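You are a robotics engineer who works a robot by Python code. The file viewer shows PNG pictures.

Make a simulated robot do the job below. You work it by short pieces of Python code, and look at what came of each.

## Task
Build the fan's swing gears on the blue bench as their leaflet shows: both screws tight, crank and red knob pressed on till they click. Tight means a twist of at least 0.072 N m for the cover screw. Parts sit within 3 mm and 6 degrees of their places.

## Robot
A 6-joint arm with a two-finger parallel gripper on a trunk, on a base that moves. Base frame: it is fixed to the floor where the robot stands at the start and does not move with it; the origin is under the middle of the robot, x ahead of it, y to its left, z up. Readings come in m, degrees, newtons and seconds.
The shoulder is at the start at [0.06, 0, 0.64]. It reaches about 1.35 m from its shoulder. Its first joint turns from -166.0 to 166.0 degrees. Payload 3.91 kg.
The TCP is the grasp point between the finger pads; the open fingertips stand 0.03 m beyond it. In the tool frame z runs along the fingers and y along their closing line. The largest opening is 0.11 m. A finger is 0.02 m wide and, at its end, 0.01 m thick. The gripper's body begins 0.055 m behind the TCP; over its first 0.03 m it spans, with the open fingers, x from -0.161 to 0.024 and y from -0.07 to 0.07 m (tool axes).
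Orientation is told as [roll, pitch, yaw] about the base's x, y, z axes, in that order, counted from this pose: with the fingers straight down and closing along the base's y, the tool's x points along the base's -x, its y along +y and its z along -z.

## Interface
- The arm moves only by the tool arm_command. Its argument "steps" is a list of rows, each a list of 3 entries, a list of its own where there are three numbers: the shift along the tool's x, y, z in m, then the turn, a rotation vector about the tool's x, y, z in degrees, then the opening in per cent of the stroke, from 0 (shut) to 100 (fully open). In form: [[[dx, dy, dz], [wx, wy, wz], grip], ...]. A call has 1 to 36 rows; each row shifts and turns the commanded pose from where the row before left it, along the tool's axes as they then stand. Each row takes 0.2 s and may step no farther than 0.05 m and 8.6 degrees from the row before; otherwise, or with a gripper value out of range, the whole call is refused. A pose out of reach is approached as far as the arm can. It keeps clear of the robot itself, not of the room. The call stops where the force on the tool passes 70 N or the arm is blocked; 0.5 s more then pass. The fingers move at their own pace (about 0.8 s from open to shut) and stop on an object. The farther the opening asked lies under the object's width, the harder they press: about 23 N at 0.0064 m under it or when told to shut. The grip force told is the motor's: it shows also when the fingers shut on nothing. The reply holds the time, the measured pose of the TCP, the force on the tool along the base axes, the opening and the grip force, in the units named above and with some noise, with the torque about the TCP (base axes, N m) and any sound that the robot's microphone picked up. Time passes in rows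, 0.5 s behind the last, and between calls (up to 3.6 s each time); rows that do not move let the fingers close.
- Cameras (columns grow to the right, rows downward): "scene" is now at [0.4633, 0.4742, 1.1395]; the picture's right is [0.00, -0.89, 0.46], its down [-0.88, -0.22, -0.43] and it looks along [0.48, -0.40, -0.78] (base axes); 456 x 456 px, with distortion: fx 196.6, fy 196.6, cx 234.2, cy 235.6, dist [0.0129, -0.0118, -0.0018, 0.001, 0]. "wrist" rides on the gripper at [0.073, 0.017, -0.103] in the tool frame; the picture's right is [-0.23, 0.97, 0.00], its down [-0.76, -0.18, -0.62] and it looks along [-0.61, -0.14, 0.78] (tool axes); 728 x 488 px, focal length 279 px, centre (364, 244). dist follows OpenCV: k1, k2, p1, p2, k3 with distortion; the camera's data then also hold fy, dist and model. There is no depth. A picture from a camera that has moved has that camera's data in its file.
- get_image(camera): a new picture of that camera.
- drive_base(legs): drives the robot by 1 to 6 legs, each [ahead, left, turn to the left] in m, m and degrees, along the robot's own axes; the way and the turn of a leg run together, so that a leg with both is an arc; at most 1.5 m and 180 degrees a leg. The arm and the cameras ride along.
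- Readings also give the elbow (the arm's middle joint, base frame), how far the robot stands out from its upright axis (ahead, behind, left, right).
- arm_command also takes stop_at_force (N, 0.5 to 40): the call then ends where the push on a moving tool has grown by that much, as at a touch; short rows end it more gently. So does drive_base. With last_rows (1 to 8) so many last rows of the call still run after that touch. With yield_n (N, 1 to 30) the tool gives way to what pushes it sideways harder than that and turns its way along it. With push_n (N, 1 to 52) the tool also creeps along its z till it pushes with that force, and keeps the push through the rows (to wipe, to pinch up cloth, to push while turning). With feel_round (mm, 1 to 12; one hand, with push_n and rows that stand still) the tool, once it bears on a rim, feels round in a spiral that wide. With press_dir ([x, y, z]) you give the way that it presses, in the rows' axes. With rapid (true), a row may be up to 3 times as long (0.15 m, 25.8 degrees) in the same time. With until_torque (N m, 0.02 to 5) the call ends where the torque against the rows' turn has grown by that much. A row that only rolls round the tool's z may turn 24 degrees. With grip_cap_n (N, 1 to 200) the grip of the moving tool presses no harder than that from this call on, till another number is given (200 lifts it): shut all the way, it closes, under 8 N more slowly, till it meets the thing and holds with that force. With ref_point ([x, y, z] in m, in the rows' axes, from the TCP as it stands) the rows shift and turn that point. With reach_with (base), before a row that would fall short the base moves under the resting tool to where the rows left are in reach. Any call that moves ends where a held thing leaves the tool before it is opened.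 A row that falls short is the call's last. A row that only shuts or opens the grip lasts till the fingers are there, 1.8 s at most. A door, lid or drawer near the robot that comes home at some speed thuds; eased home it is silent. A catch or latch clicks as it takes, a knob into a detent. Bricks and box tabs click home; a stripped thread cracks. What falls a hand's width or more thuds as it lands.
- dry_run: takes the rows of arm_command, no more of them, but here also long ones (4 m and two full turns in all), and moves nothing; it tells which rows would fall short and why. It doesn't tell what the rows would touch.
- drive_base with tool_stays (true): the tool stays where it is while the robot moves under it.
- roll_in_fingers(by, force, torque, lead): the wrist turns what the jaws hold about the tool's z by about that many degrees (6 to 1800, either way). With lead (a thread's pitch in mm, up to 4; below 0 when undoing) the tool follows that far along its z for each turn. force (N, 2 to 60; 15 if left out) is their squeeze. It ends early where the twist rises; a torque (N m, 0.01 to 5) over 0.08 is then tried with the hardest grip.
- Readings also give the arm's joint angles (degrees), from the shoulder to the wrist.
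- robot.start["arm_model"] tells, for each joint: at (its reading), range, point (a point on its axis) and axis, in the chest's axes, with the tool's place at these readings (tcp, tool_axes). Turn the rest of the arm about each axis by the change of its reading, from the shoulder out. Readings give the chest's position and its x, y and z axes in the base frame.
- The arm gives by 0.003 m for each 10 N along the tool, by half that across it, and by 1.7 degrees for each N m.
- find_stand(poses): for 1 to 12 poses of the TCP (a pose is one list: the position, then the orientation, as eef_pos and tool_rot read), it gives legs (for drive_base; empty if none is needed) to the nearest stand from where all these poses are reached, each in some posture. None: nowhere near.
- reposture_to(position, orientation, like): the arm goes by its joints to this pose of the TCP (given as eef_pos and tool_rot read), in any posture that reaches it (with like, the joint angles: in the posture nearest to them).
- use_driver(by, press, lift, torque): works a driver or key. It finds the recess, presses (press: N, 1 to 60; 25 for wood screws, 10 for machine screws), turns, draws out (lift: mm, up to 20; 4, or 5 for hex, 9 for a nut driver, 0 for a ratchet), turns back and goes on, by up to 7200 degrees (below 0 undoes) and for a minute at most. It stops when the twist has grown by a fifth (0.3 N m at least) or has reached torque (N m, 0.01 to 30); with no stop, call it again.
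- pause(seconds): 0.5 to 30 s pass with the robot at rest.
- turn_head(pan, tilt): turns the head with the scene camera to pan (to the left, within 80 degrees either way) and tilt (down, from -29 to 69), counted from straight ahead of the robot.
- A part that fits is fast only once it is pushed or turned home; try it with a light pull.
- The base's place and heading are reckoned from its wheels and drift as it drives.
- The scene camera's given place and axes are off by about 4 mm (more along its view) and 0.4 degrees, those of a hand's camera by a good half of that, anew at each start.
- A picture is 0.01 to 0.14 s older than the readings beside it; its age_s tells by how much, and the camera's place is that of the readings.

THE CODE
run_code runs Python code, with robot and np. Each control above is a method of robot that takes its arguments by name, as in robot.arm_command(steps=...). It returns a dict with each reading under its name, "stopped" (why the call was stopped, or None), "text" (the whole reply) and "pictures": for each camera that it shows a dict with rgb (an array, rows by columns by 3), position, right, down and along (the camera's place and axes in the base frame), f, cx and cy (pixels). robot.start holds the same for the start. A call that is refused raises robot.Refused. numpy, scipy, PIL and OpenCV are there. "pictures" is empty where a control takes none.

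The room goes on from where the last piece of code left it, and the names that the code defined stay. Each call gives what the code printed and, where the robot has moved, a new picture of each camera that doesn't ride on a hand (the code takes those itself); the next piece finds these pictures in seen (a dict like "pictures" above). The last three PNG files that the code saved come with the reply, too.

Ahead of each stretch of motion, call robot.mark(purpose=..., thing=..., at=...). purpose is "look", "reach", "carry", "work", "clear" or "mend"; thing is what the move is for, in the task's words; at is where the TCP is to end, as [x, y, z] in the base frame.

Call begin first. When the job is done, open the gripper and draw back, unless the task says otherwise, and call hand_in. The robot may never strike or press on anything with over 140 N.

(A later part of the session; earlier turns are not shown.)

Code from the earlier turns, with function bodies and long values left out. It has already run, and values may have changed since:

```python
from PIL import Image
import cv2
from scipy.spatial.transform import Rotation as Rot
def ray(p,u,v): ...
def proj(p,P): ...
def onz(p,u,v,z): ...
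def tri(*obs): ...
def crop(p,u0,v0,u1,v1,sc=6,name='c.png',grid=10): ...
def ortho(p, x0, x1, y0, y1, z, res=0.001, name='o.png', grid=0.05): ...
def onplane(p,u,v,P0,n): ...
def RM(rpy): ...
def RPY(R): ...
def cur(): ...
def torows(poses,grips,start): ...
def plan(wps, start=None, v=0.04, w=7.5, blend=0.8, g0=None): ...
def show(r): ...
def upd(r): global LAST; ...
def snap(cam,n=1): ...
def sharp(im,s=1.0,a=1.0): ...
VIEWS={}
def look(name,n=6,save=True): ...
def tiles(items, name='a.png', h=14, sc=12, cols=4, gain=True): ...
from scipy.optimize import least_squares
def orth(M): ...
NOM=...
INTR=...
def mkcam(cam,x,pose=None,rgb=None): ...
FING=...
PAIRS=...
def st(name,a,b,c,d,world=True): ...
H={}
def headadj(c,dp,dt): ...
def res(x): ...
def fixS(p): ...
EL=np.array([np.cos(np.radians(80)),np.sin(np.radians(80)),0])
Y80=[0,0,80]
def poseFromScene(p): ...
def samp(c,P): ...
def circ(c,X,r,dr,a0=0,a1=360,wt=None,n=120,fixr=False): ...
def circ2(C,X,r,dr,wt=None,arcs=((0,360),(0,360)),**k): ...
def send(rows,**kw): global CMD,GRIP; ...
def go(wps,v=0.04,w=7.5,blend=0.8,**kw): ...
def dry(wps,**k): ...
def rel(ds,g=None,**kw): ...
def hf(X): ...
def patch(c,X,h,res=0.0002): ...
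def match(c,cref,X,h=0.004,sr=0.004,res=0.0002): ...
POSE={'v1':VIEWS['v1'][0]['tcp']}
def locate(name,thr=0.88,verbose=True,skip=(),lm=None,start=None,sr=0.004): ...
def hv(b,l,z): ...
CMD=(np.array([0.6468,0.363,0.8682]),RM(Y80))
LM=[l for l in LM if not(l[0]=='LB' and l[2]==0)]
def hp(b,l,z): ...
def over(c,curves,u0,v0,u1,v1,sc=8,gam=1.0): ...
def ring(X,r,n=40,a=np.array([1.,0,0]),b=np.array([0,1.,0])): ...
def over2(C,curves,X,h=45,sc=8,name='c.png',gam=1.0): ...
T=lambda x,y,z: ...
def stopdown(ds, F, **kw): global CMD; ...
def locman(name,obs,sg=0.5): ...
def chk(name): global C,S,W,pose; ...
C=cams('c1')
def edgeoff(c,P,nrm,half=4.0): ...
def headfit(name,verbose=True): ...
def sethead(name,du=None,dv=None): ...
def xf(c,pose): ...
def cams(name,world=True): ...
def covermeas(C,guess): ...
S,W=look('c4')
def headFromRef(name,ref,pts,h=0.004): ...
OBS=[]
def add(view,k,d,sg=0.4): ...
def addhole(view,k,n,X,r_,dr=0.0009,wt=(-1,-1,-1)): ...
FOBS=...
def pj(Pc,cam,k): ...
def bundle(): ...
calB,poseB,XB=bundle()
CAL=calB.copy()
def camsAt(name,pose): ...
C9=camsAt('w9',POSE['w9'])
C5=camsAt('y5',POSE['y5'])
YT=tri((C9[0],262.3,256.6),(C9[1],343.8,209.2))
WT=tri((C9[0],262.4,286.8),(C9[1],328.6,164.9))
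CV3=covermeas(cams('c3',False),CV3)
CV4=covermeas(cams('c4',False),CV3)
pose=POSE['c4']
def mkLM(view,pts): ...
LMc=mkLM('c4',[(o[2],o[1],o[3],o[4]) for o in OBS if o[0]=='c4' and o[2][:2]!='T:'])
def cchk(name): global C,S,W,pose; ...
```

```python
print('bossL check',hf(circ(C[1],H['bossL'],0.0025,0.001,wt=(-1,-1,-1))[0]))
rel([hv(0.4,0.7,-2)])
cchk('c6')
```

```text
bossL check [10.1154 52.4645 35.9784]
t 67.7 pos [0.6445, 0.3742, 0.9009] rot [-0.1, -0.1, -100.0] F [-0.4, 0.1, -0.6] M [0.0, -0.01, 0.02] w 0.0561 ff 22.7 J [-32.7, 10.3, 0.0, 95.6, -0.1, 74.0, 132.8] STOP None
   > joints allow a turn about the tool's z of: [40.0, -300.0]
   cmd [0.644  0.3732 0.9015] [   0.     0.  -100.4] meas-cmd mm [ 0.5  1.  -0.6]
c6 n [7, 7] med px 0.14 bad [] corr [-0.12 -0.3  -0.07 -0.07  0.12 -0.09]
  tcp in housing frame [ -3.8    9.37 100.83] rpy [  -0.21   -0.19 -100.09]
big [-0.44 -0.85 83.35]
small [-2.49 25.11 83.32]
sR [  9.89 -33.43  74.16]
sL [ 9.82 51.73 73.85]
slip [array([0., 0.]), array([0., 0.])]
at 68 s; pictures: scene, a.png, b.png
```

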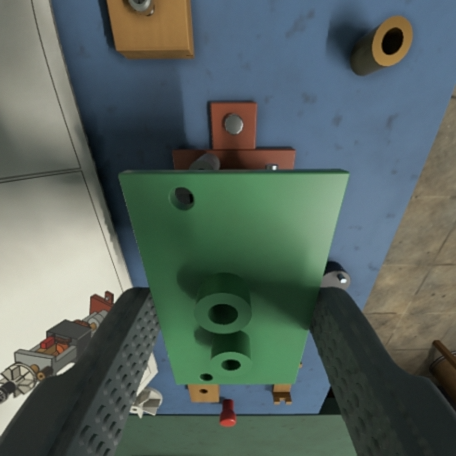

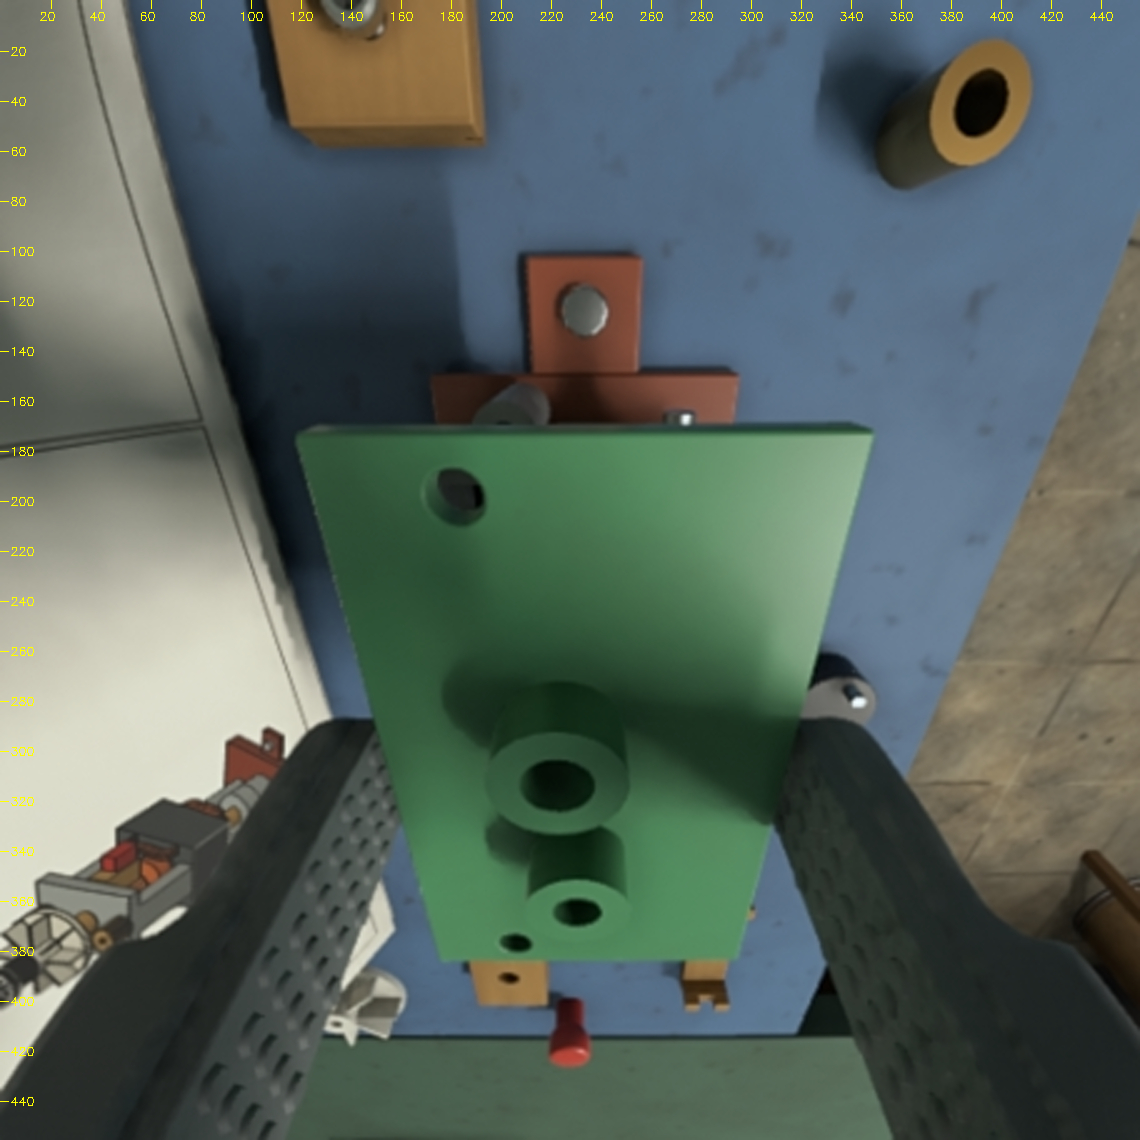

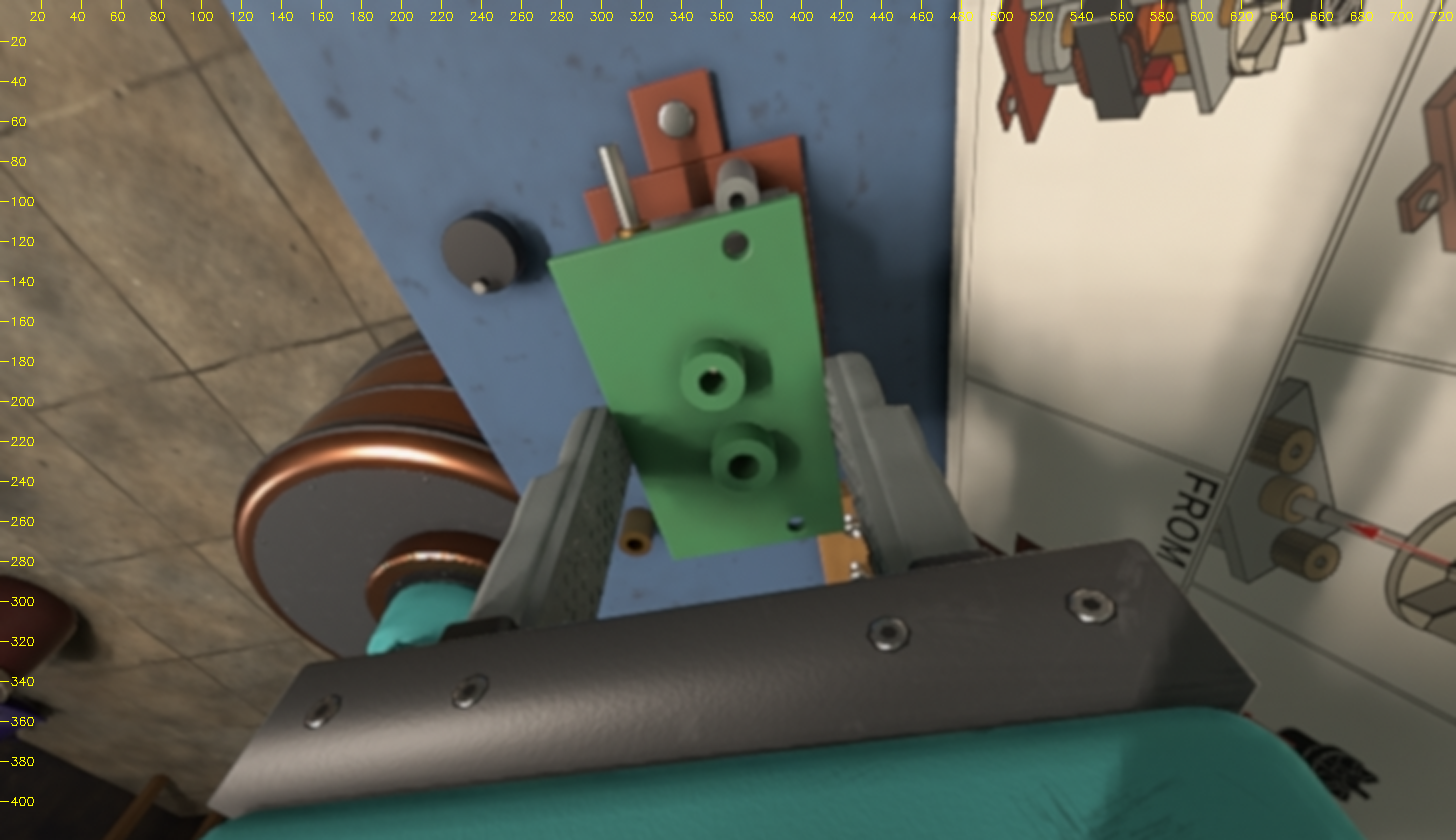

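```python
stopdown([hv(0.1,1.0,-0.7),hv(0,0,-1.3),hv(0,0,-2),hv(0,0,-3),hv(0,0,-3),hv(0,0,-2),hv(0,0,-2),hv(0,0,-3)],2.5)
cchk('c7')
```

```text
t 69.7 pos [0.645, 0.3755, 0.8844] rot [-0.1, -0.1, -100.0] F [0.4, -0.5, -1.2] M [0.0, -0.01, 0.01] w 0.0561 ff 22.7 J [-32.7, 10.8, 0.0, 96.8, -0.1, 72.4, 132.9] STOP None
   > joints allow a turn about the tool's z of: [40.0, -300.0]
   cmd [0.6443 0.3741 0.8845] [   0.     0.  -100.4] meas-cmd mm [ 0.7  1.4 -0.1]
c7 n [7, 7] med px 0.15 bad [] corr [ 0.42 -0.76 -0.29 -0.02  0.11 -0.06]
  tcp in housing frame [-2.92 10.38 84.11] rpy [  -0.21   -0.14 -100.06]
big [ 0.45  0.18 66.63]
small [-1.62 26.13 66.61]
sR [ 10.79 -32.39  57.41]
sL [10.68 52.77 57.16]
slip [array([ 0., -0.]), array([-0.,  0.])]
at 70 s; pictures: scene, a.png, b.png
```

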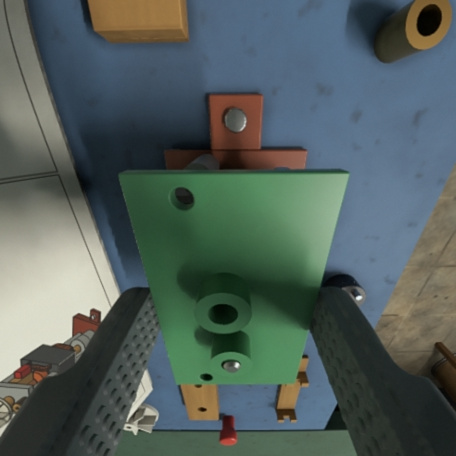

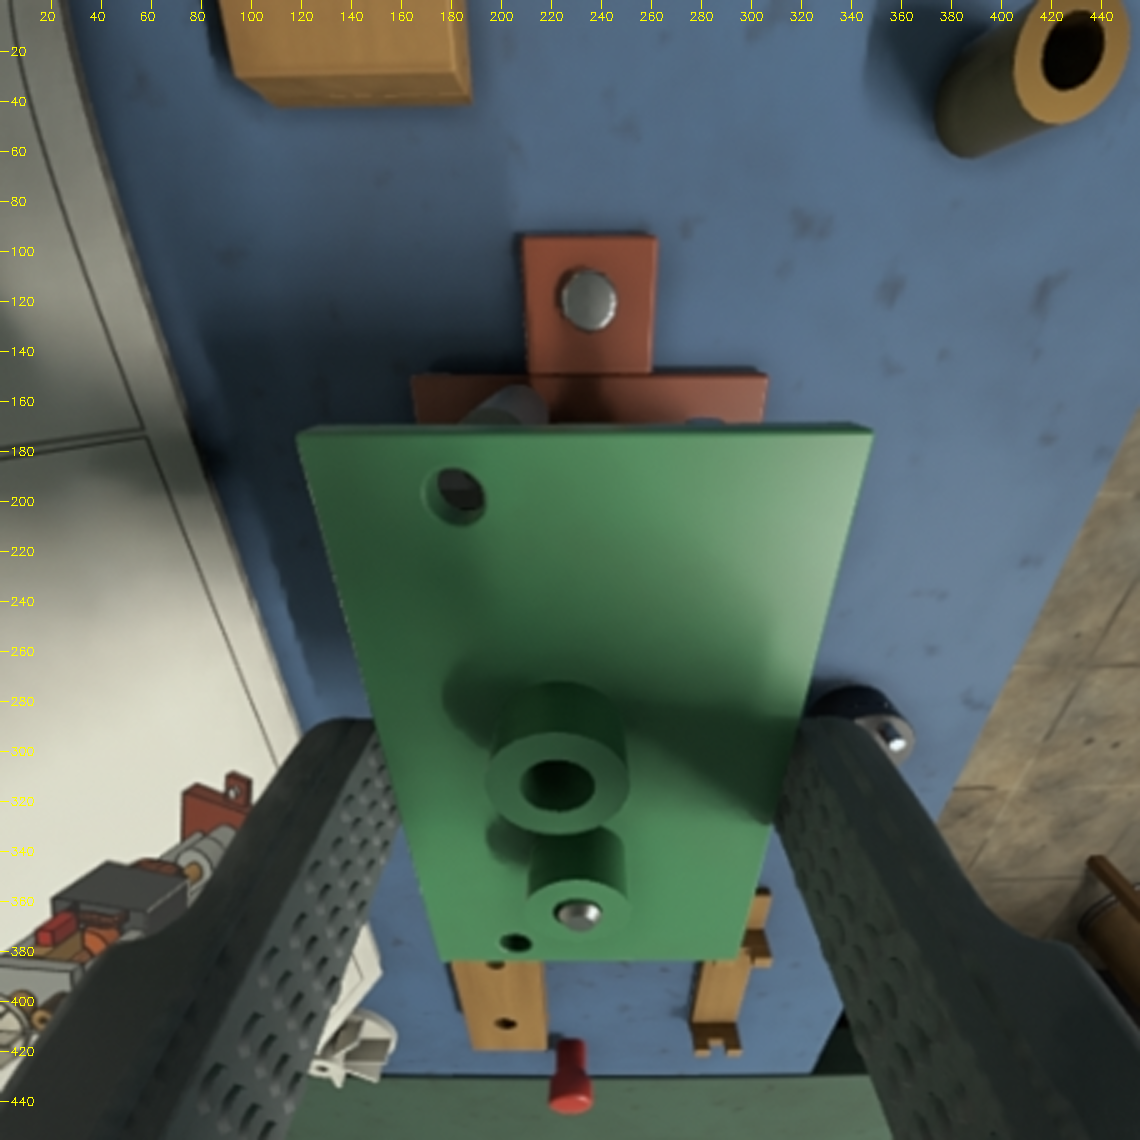

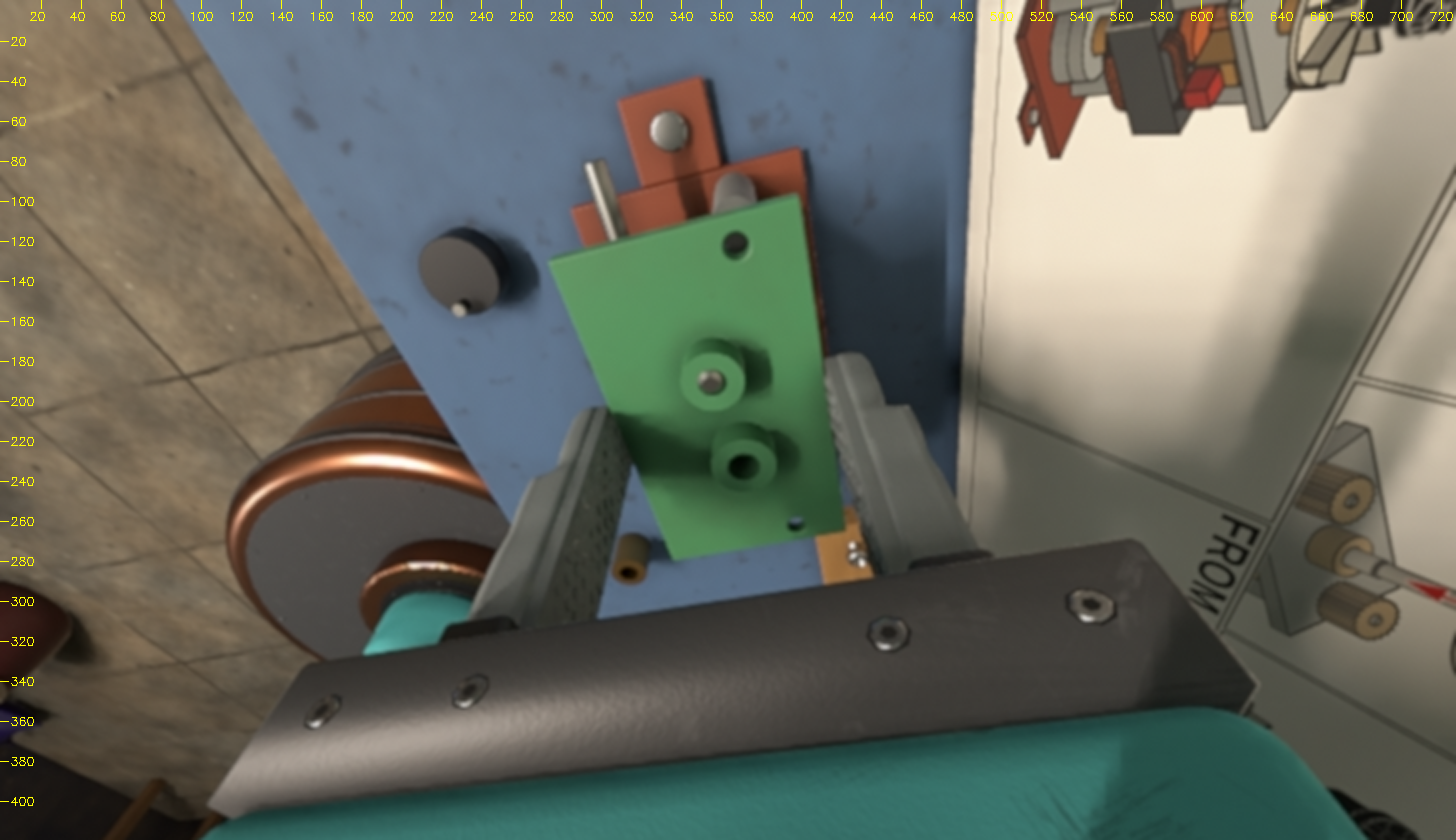

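```python
stopdown([hv(-0.5,-0.1,-4),hv(0,0,-4),hv(0,0,-4),hv(0,0,-3),hv(0,0,-2),hv(0,0,-1.5),hv(0,0,-1.5),hv(0,0,-1.5)],3)
cchk('c8')
```

```text
t 71.5 pos [0.6434, 0.3756, 0.8684] rot [-0.1, -0.1, -100.0] F [0.0, 0.3, -0.7] M [0.03, -0.04, 0.03] w 0.0561 ff 23.6 J [-32.8, 11.0, 0.0, 98.3, -0.2, 70.7, 133.0] STOP stopped in row 7: the force on the tool changed by as much as was asked; the commanded pose now lies on the row's line, as far along as the tool got
   > joints allow a turn about the tool's z of: [40.0, -300.0]
   > stopped in row 7: the force on the tool changed by as much as was asked; the commanded pose now lies on the row's line, as far along as the tool got
   cmd [0.6438 0.3741 0.863 ] [   0.     0.  -100.4] meas-cmd mm [-0.4  1.5  5.4]
c8 n [6, 7] med px 0.25 bad [('pRB', 0, 0.9), ('bossR', 0, 3.8)] corr [ 0.33 -0.63 -0.97 -0.06  0.11 -0.06]
  tcp in housing frame [-4.63 10.32 67.43] rpy [  -0.2    -0.18 -100.06]
big [-1.26  0.1  49.95]
small [-3.33 26.05 49.92]
sR [  9.08 -32.47  40.76]
sL [ 8.97 52.68 40.46]
slip [array([ 0.1, -0.1]), array([0., 0.])]
at 72 s; pictures: scene, a.png, b.png
```

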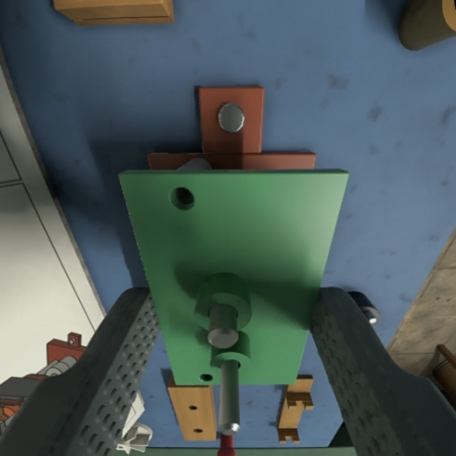

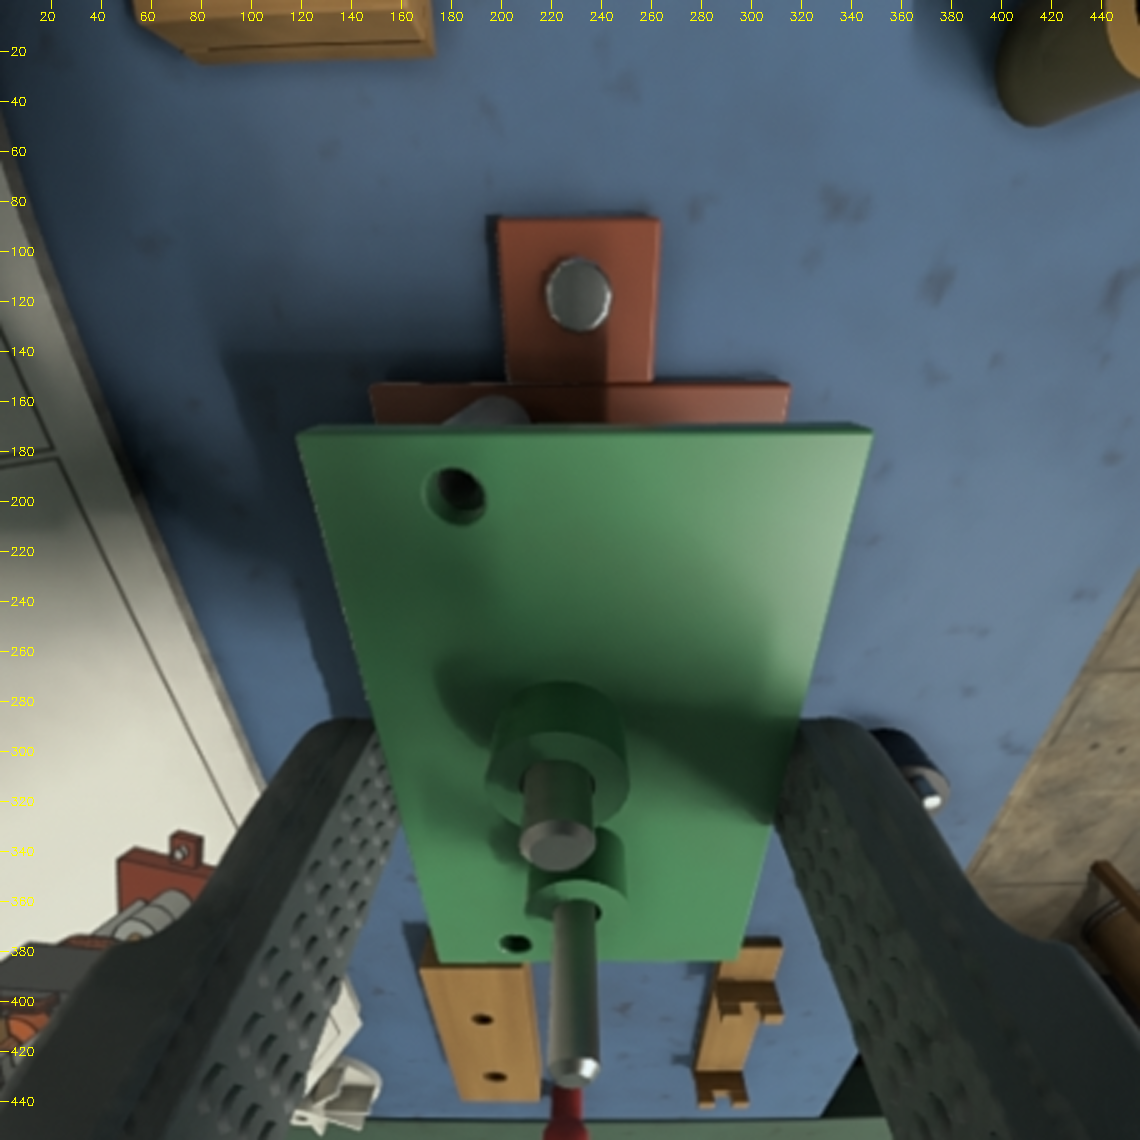

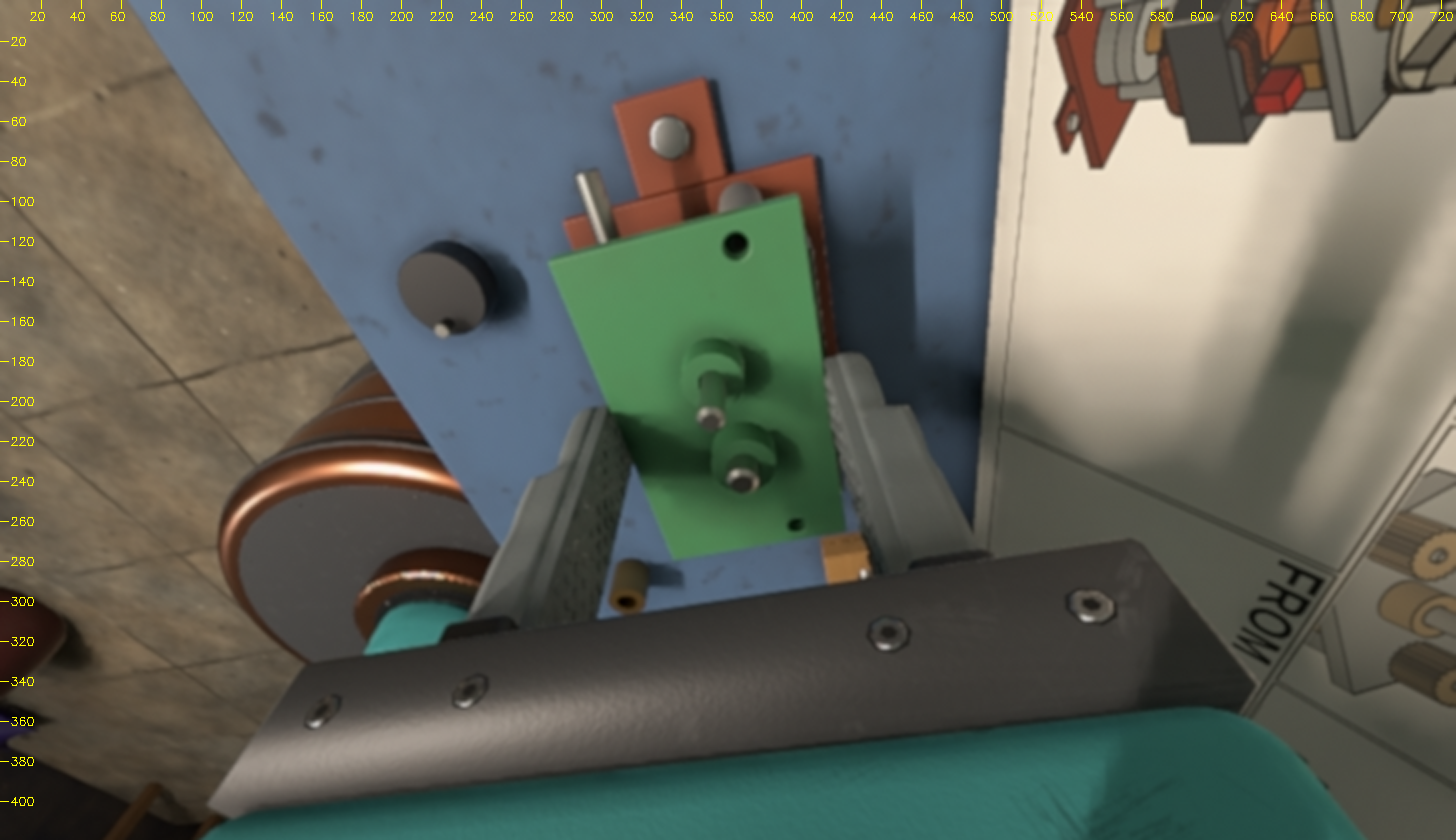

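```python
LMc=[l for l in LMc if l[0]!='bossR']
rel([hv(0.6,0,0)])
S,W=look('c9',save=False);pose=locate('c9',lm=LMc,thr=0.85)
for n in CV3: print(n,hf(pose[0]+pose[1]@CV3[n]).round(2))
```

```text
t 72.5 pos [0.6457, 0.3751, 0.8677] rot [-0.1, -0.1, -100.0] F [0.2, -0.3, 0.4] M [0.02, -0.02, -0.02] w 0.0561 ff 22.9 J [-32.7, 11.1, 0.0, 98.1, -0.1, 70.8, 132.9] STOP None
   > joints allow a turn about the tool's z of: [40.0, -300.0]
   cmd [0.6444 0.374  0.8685] [   0.     0.  -100.4] meas-cmd mm [ 1.3  1.1 -0.8]
c9 n [6, 7] med px 0.18 bad [] corr [-0.33 -0.56 -0.12  0.    0.26 -0.09]
  tcp in housing frame [-2.94 10.18 67.58] rpy [  -0.36   -0.14 -100.09]
big [ 0.38 -0.03 50.08]
small [-1.67 25.92 50.07]
sR [ 10.68 -32.61  40.84]
sL [10.61 52.55 40.59]
at 73 s; pictures: scene
```

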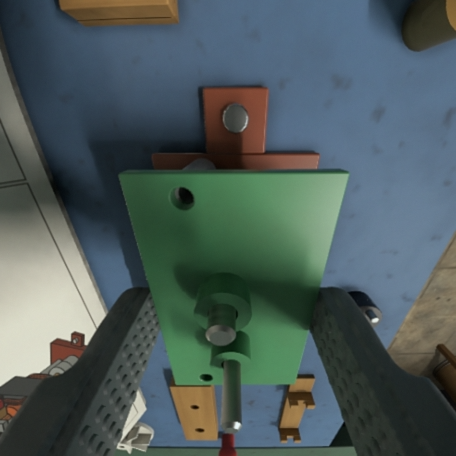

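```python
Cv1=camsAt('v1',POSE['v1']);Cg5=camsAt('g5',POSE['g5']);Cc5=camsAt('c5',POSE['c5'])
X1,e=tri((C9[0],283.5,333.5),(Cv1[0],272.5,328),(Cg5[1],252,6),(Cc5[0],139,0));print(hf(X1),e)
X2=onz(Cv1[0],269.5,348.5,X1[2]);print(hf(X2))
print(hf(onz(Cv1[0],255,302.5,0.801)),hf(onz(Cv1[0],286,302.5,0.801)),hf(onplane(Cv1[0],255,312,onz(Cv1[0],255,302.5,0.801),EL)))
```

```text
[ 31.5794 -94.0964  18.156 ] [0.3, 0.54, 0.55, 0.54]
[  31.0832 -127.2272   18.156 ]
[ 15.3837 -79.0171   1.    ] [ 46.4594 -79.0845   1.    ] [ 14.2539 -79.0171  12.6836]
at 73 s; pictures: none, as the robot has not moved
```

```python
robot.mark(purpose='clear',thing='green cover',at=[float(x) for x in hp(-3,10,108)])
p=CMD[0]
send([[[0,0,0],[0,0,0],66]]+plan([([p[0],p[1],0.908],None,66)],CMD,0.02)[0])
S,W=look('c10',save=False);pose=locate('c10',lm=LMc,thr=0.85);C=camsAt('c10',pose)
for n,X,r_ in(('big',hp(0,0,50),0.009),('sR',hp(10.2,-32.5,40.5),0.003),('sL',hp(10.2,52.6,40.5),0.003)):
    if n!='big': o=circ2(C,X,r_,0.0009,wt=(-1,-1,-1));print(n,hf(o[0]),o[1:]);H['c'+n]=o[0]
robot.mark(purpose='reach',thing='first cover screw',at=[float(x) for x in hp(31.5,-94,46)])
go([(hp(25,-75,112),[0,0,50],20),(hp(31.5,-94,95),Y80,20),(hp(31.5,-94,62),Y80,20)],v=0.02,w=8.3,blend=0.7)
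S,W=look('s1')
C=cams('s1');over2(C,[],hp(31.5,-94,18),h=25,sc=14)
```

```text
t 74.1 pos [0.6451, 0.3753, 0.9094] rot [0.4, -0.2, -100.1] F [0.4, 0.0, 0.3] M [0.01, 0.0, 0.01] w 0.0725 ff 0.1 J [-32.9, 10.3, 0.0, 94.9, -0.5, 74.5, 133.1] STOP None
   > joints allow a turn about the tool's z of: [40.0, -300.0]
   cmd [0.6444 0.374  0.908 ] [   0.     0.  -100.4] meas-cmd mm [0.7 1.3 1.4]
c10 n [6, 7] med px 0.14 bad [] corr [ 0.22  0.28 -0.79 -0.11  0.05  0.03]
  tcp in housing frame [ -3.16  11.2  108.61] rpy [   0.37   -0.32 -100.07]
sR [ 10.2293 -32.2796  40.926 ] ([0.04, 0.04], [np.float64(2.97), np.float64(2.48)], [120, 120])
sL [ 9.6642 52.6875 40.6731] ([0.0, 0.0], [np.float64(2.81), np.float64(2.71)], [120, 120])
t 79.7 pos [0.6635, 0.266, 0.8614] rot [-0.2, -0.2, 80.2] F [0.4, 0.1, -0.2] M [-0.01, 0.02, 0.01] w 0.0224 ff 0.0 J [-23.8, 7.9, 0.0, 102.9, 0.0, 68.8, -56.4] STOP None
   > joints allow a turn about the tool's z of: [220.0, -110.0]
   cmd [0.6612 0.266  0.862 ] [ 0.  0. 80.] meas-cmd mm [ 2.3  0.  -0.6]
at 80 s; pictures: scene, a.png, b.png, c.png
```

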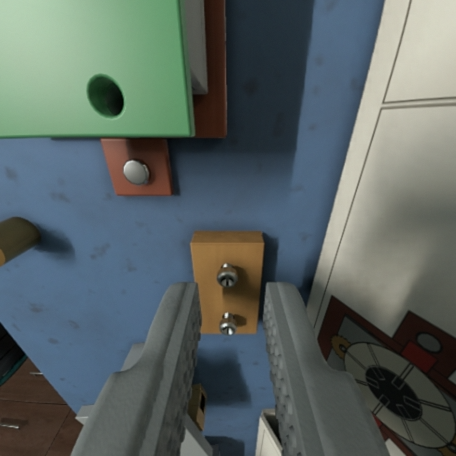

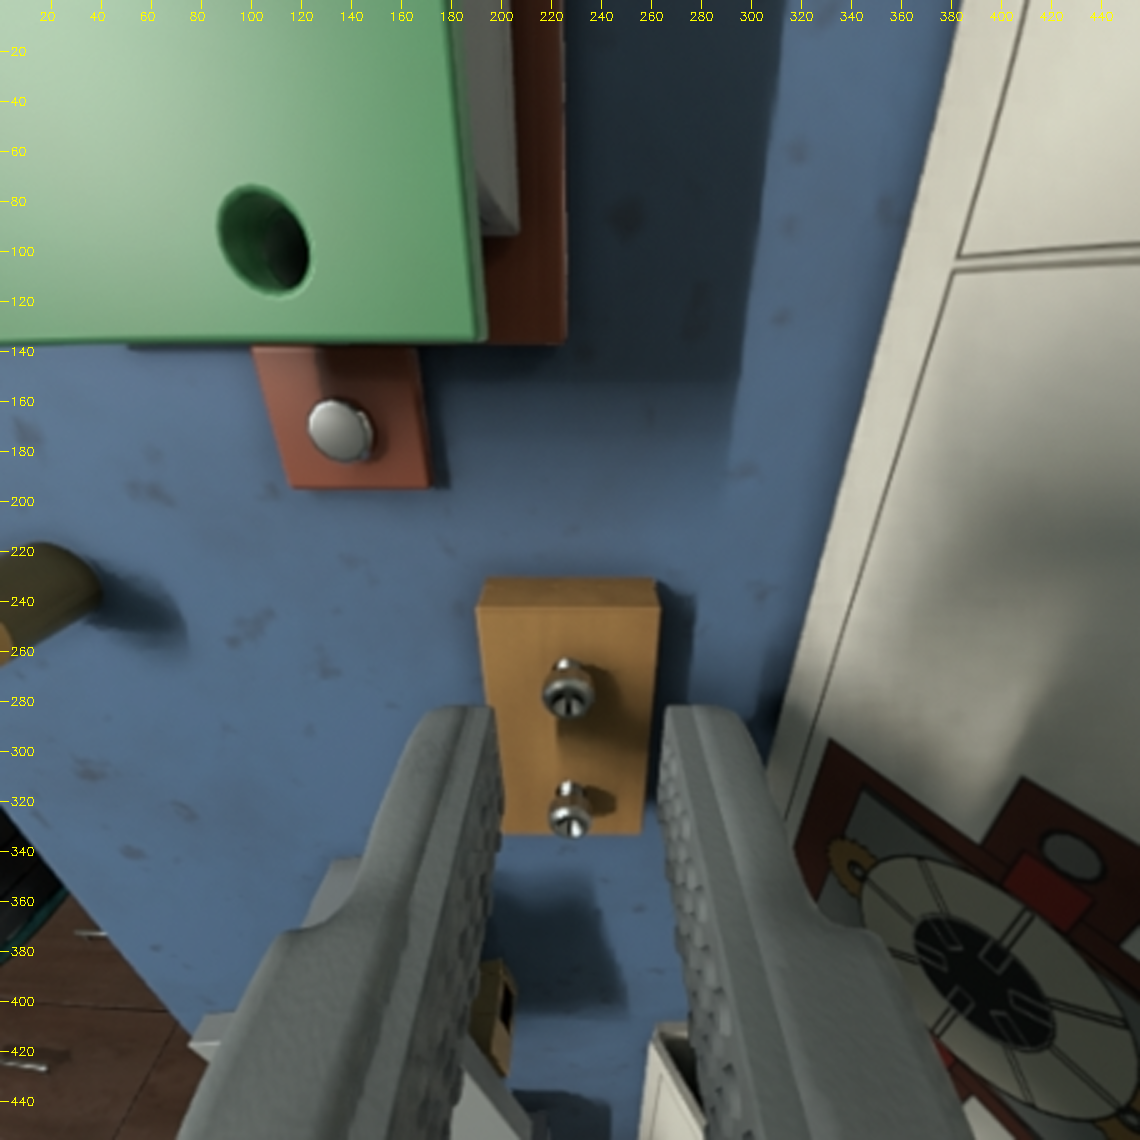

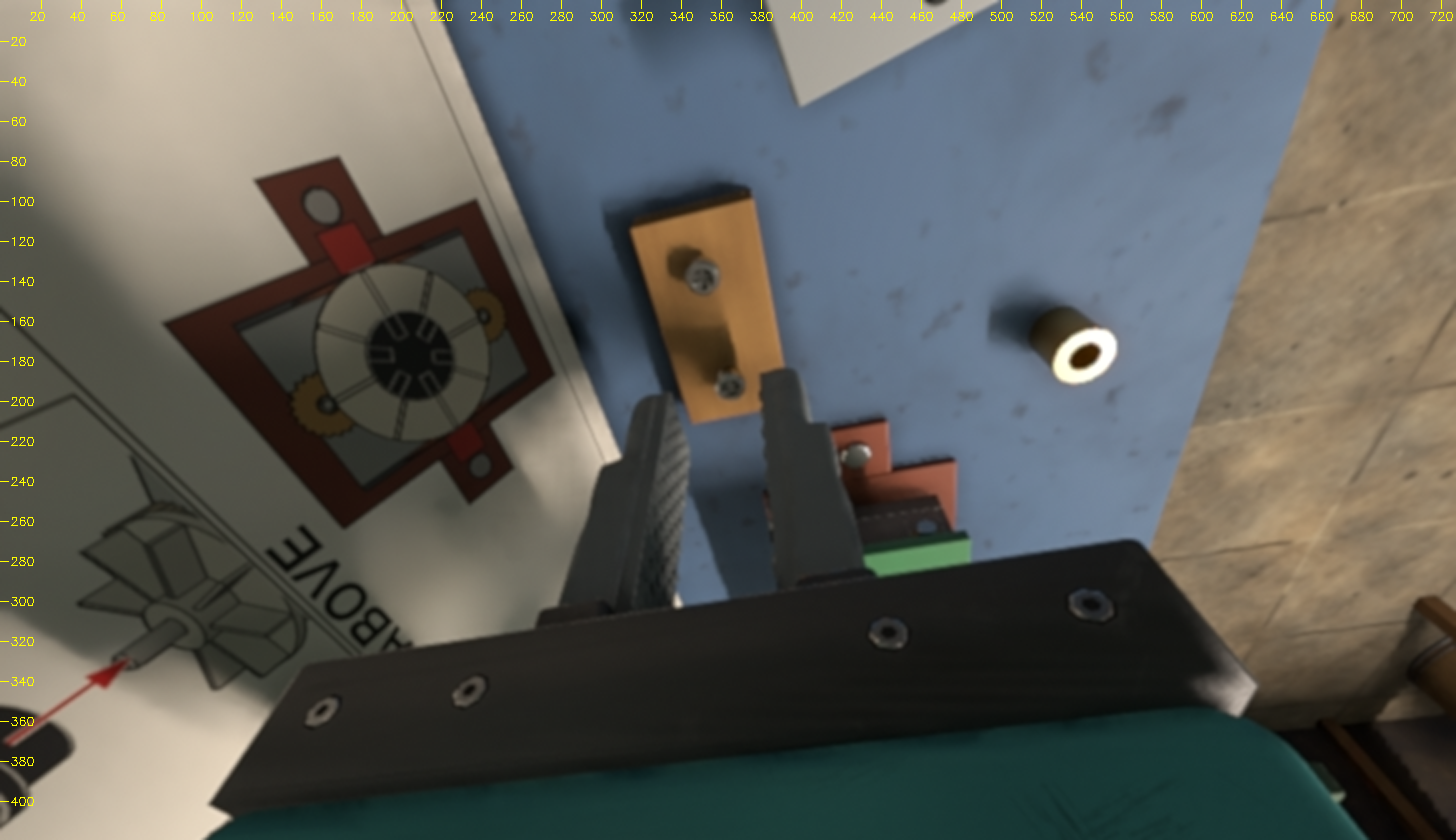

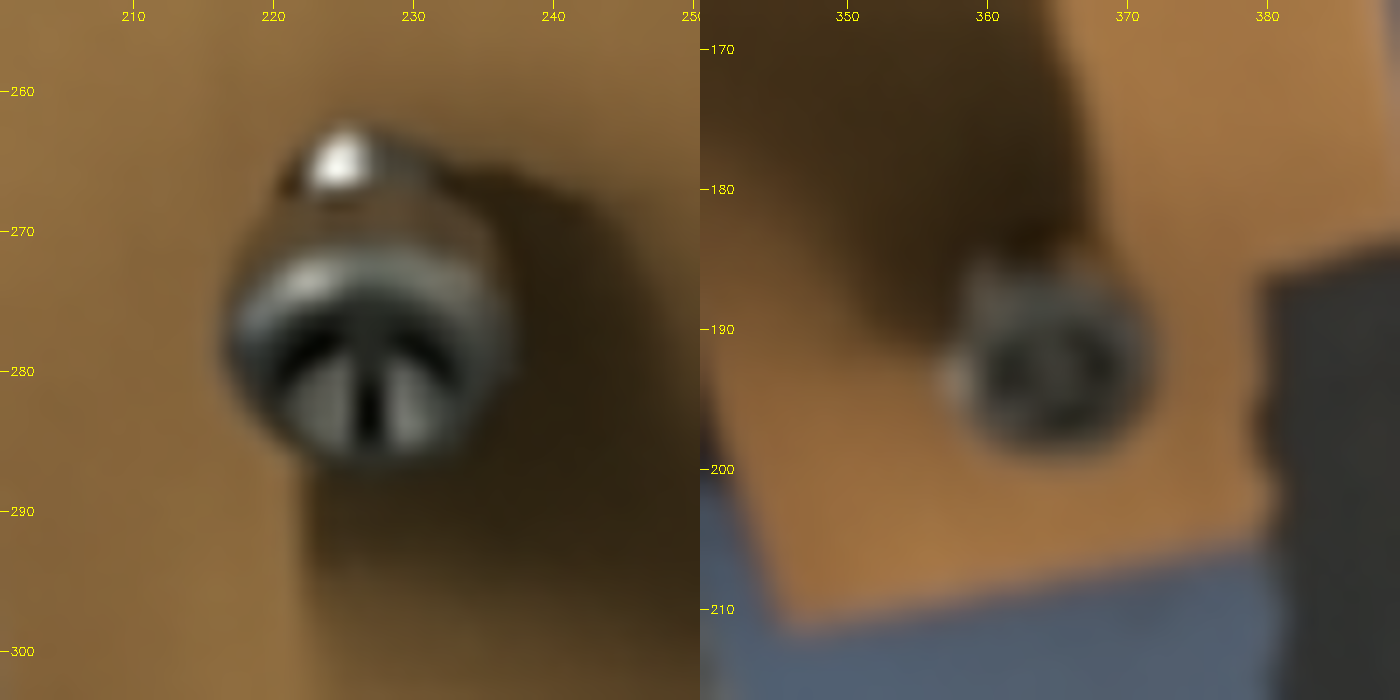

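```python
Ct=cams('s1',False)
for n,q in dict(head1=(226.6,278.7,364.4,192.5),top1=(226.6,280.7,364.3,193.2),head2=(227,326.5,350.3,137),blkRF=(199,333,375.7,98),blkRB=(256,333,314,113.5),blkLB=(263.7,242,345.5,212)).items():
    X,e=st('s1',*q,False);print(n,(X*1e3).round(2),e)
def screwm(x,y,z,r=4.5):
    P=lambda dz:np.array([x,y,z+dz])*1e-3
    return [ring(P(0),r*1e-3,28),ring(P(3.0),r*1e-3,28),ring(P(-1.3),0.003,16)]
X=st('s1',226.6,278.7,364.4,192.5,False)[0]*1e3;Y=st('s1',227,326.5,350.3,137,False)[0]*1e3
over2(Ct,screwm(*X)+[ring(np.array([X[0],X[1],49.5])*1e-3,0.0028,16)],X*1e-3,h=18,sc=18,name='a.png',gam=0.7)
over2(Ct,screwm(*Y)+[ring(np.array([Y[0],Y[1],49.5])*1e-3,0.0028,16)],Y*1e-3,h=18,sc=18,name='b.png',gam=0.7)
Image.fromarray(over(Ct[0],[],75,60,140,130,12,0.6)).save('c.png')
```

```text
head1 [ 0.47  2.2  43.43] [0.11, 0.11]
top1 [ 0.62  2.18 42.31] [0.11, 0.11]
head2 [32.72  2.43 44.29] [0.32, 0.32]
blkRF [46.29 18.84 50.38] [0.39, 0.39]
blkRB [ 46.49 -13.58  50.52] [0.12, 0.12]
blkLB [-13.93 -13.69  50.29] [0.0, 0.0]
at 80 s; pictures: a.png, b.png, c.png
```

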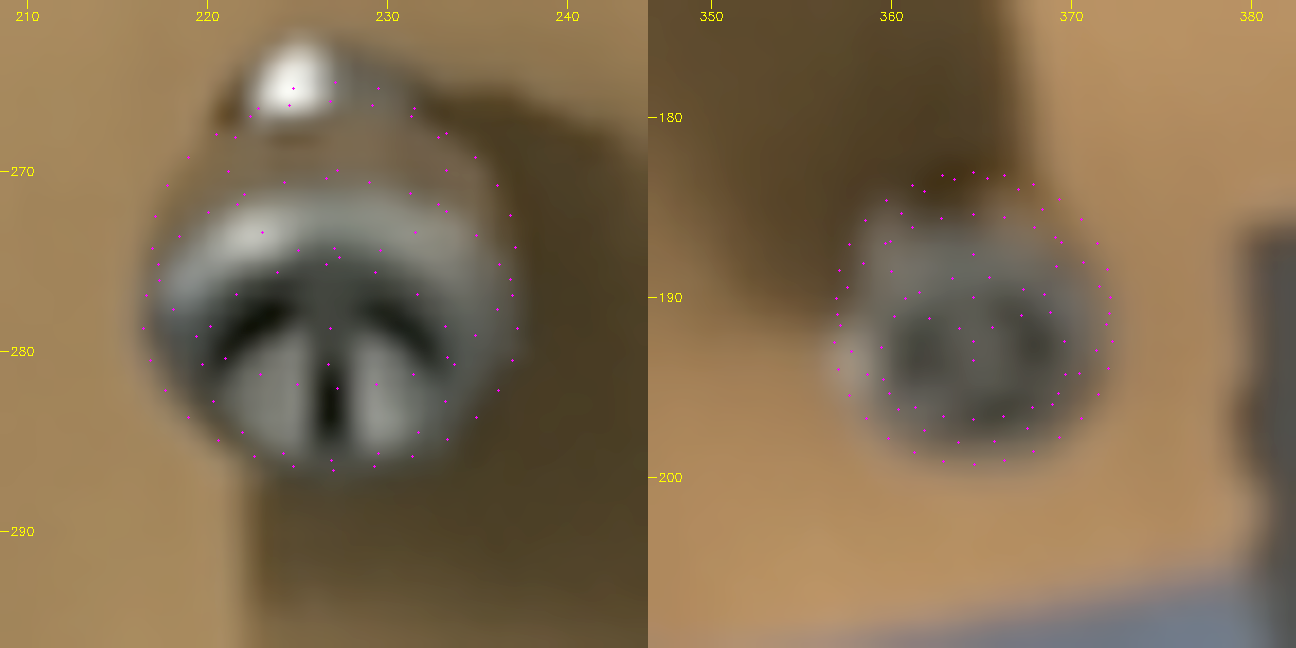

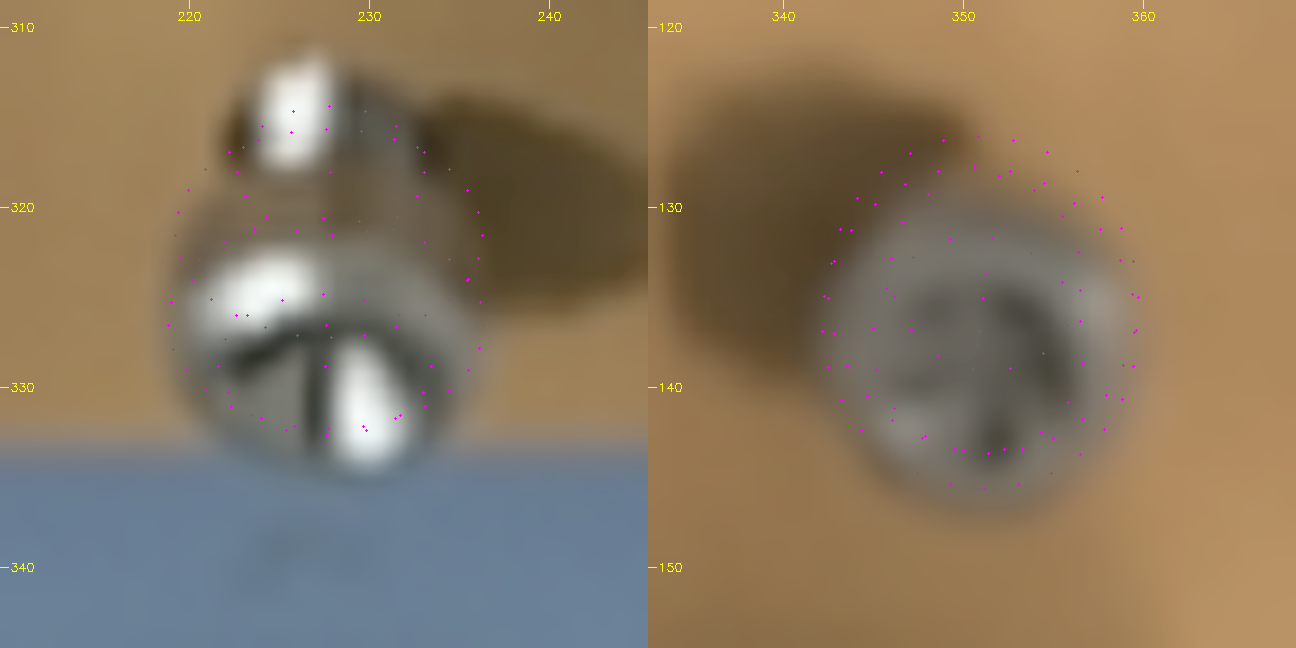

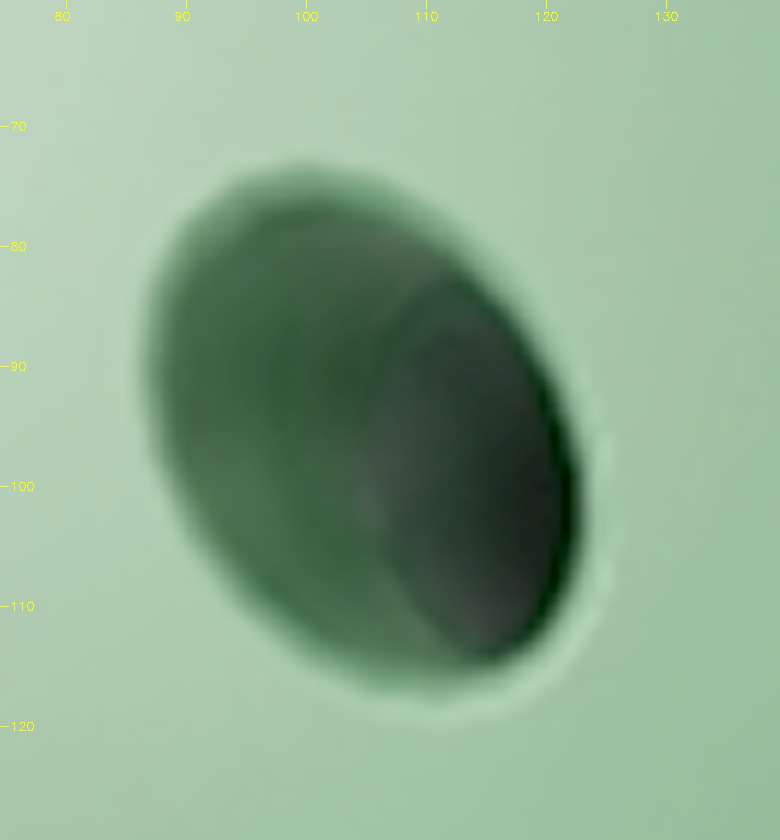

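```python
rel([hv(-1.7,-0.3,-5),hv(0,0,-7),hv(0,0,-4.2)])
S,W=look('s2',save=False);Ct=cams('s2',False);Cs1=cams('s1',False)
Xr=np.array([0.47,2.2,43.43])*1e-3
def track(Cn,Cr,Xr,Xg,h=0.005,sr=0.003):
    ob=[]
    for c,cr in zip(Cn,Cr):
        Tm=patch(cr,Xr,h);I=patch(c,Xg,h+sr);m=cv2.matchTemplate(np.log(I+15),np.log(Tm+15),cv2.TM_CCOEFF_NORMED);i,j=np.unravel_index(m.argmax(),m.shape)
        ob.append((c,*proj(c,Xg+np.array([i-(m.shape[0]-1)/2,j-(m.shape[0]-1)/2,0])*0.0002)));print('score',round(float(m.max()),2),end=' ')
    return tri(*ob)
X,e=track(Ct,Cs1,Xr,np.array([0,0,0.0272]));print(X*1e3,e)
over2(Ct,screwm(*(X*1e3)),X,h=25,sc=14,name='a.png',gam=0.7)
```

```text
t 80.6 pos [0.6602, 0.2657, 0.8457] rot [-0.1, -0.2, 80.2] F [0.7, 0.5, -0.4] M [0.01, -0.01, -0.02] w 0.0224 ff 0.1 J [-24.0, 8.2, 0.0, 104.3, -0.1, 67.2, -56.2] STOP None
   > joints allow a turn about the tool's z of: [220.0, -110.0]
   cmd [0.6595 0.266  0.8458] [ 0.  0. 80.] meas-cmd mm [ 0.7 -0.3 -0.1]
score 0.65 score 0.62 [ 1.0047  0.1818 27.5177] [0.23, 0.23]
at 81 s; pictures: scene, a.png
```

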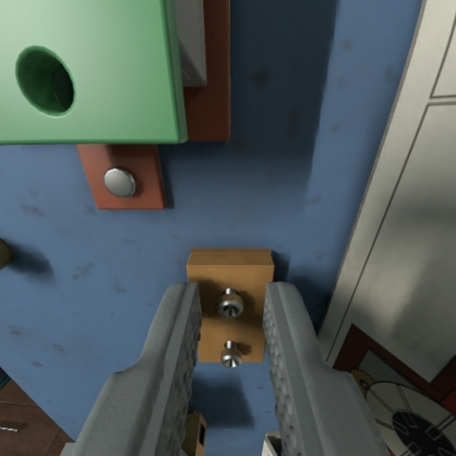

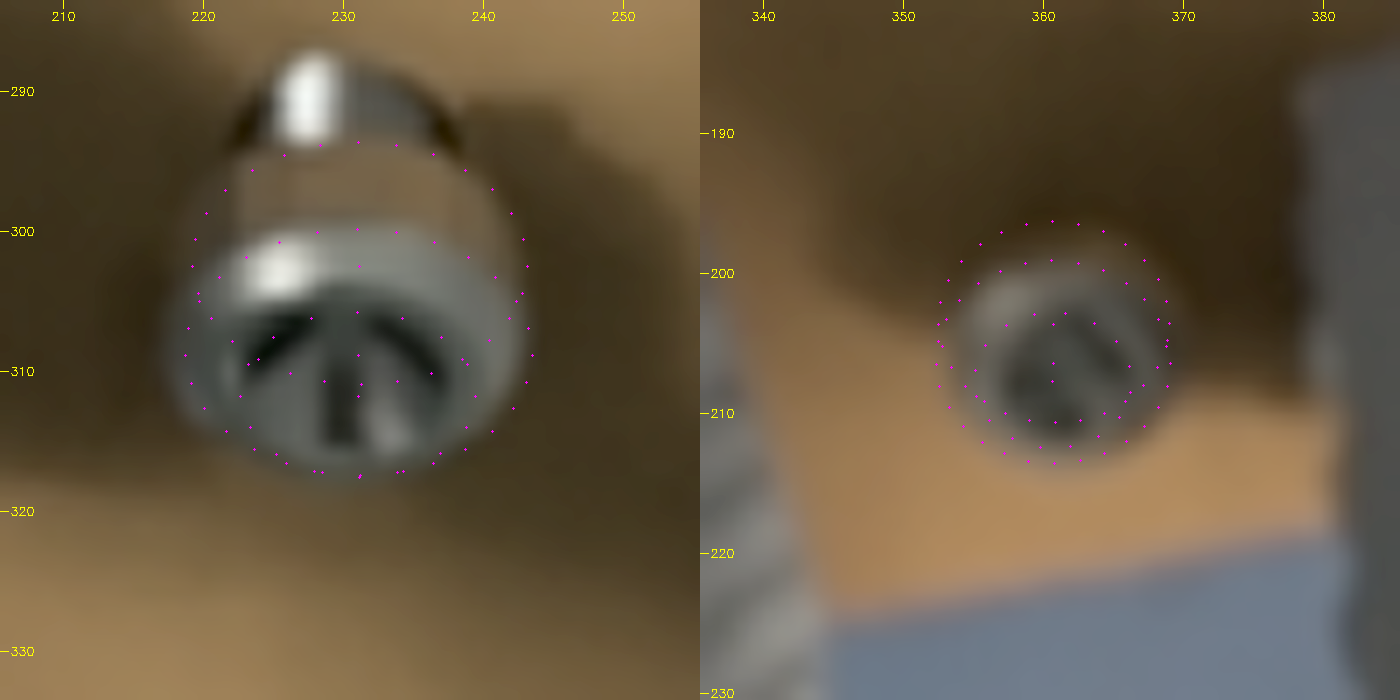

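```python
send([[[0.0007,0.0003,0.0004],[0,0,0],20],[[0,0,0],[0,0,0],20],[[0,0,0],[0,0,0],0]])
robot.mark(purpose='carry',thing='first cover screw',at=[float(x) for x in hp(10.1,-32.5,76)])
p=CMD[0]
go([([p[0],p[1],0.897],Y80,0),(hp(10.1,-32.5,97),Y80,0),(hp(10.1,-32.5,87),Y80,0)],v=0.014,blend=0.7)
S,W=look('s3');Ct=cams('s3',False)
over2(Ct,screwm(0.3,0,27)+[ring(np.array([0.3,0,40])*1e-3,0.0025,16)],np.array([0,0,0.035]),h=35,sc=10,name='c.png',gam=0.7)
```

```text
t 81.9 pos [0.6613, 0.2659, 0.8445] rot [-0.1, -0.1, 80.2] F [-0.7, -0.1, 0.7] M [-0.03, 0.02, 0.03] w 0.0081 ff 22.8 J [-24.0, 8.2, 0.0, 104.4, -0.1, 67.1, -56.2] STOP None
   > mean force: [0.17, 0.06, 0.37]
   > joints allow a turn about the tool's z of: [220.0, -110.0]
   cmd [0.6591 0.2653 0.8454] [ 0.  0. 80.] meas-cmd mm [ 2.2  0.6 -0.9]
t 84.5 pos [0.6514, 0.3325, 0.8856] rot [-0.1, -0.1, 80.2] F [-0.3, 0.2, -0.1] M [0.03, -0.02, -0.01] w 0.0081 ff 22.8 J [-29.3, 9.0, 0.0, 98.9, -0.1, 71.8, -50.9] STOP None
   > joints allow a turn about the tool's z of: [220.0, -120.0]
   cmd [0.6508 0.3302 0.887 ] [ 0.  0. 80.] meas-cmd mm [ 0.6  2.3 -1.4]
at 85 s; pictures: scene, a.png, b.png, c.png
```

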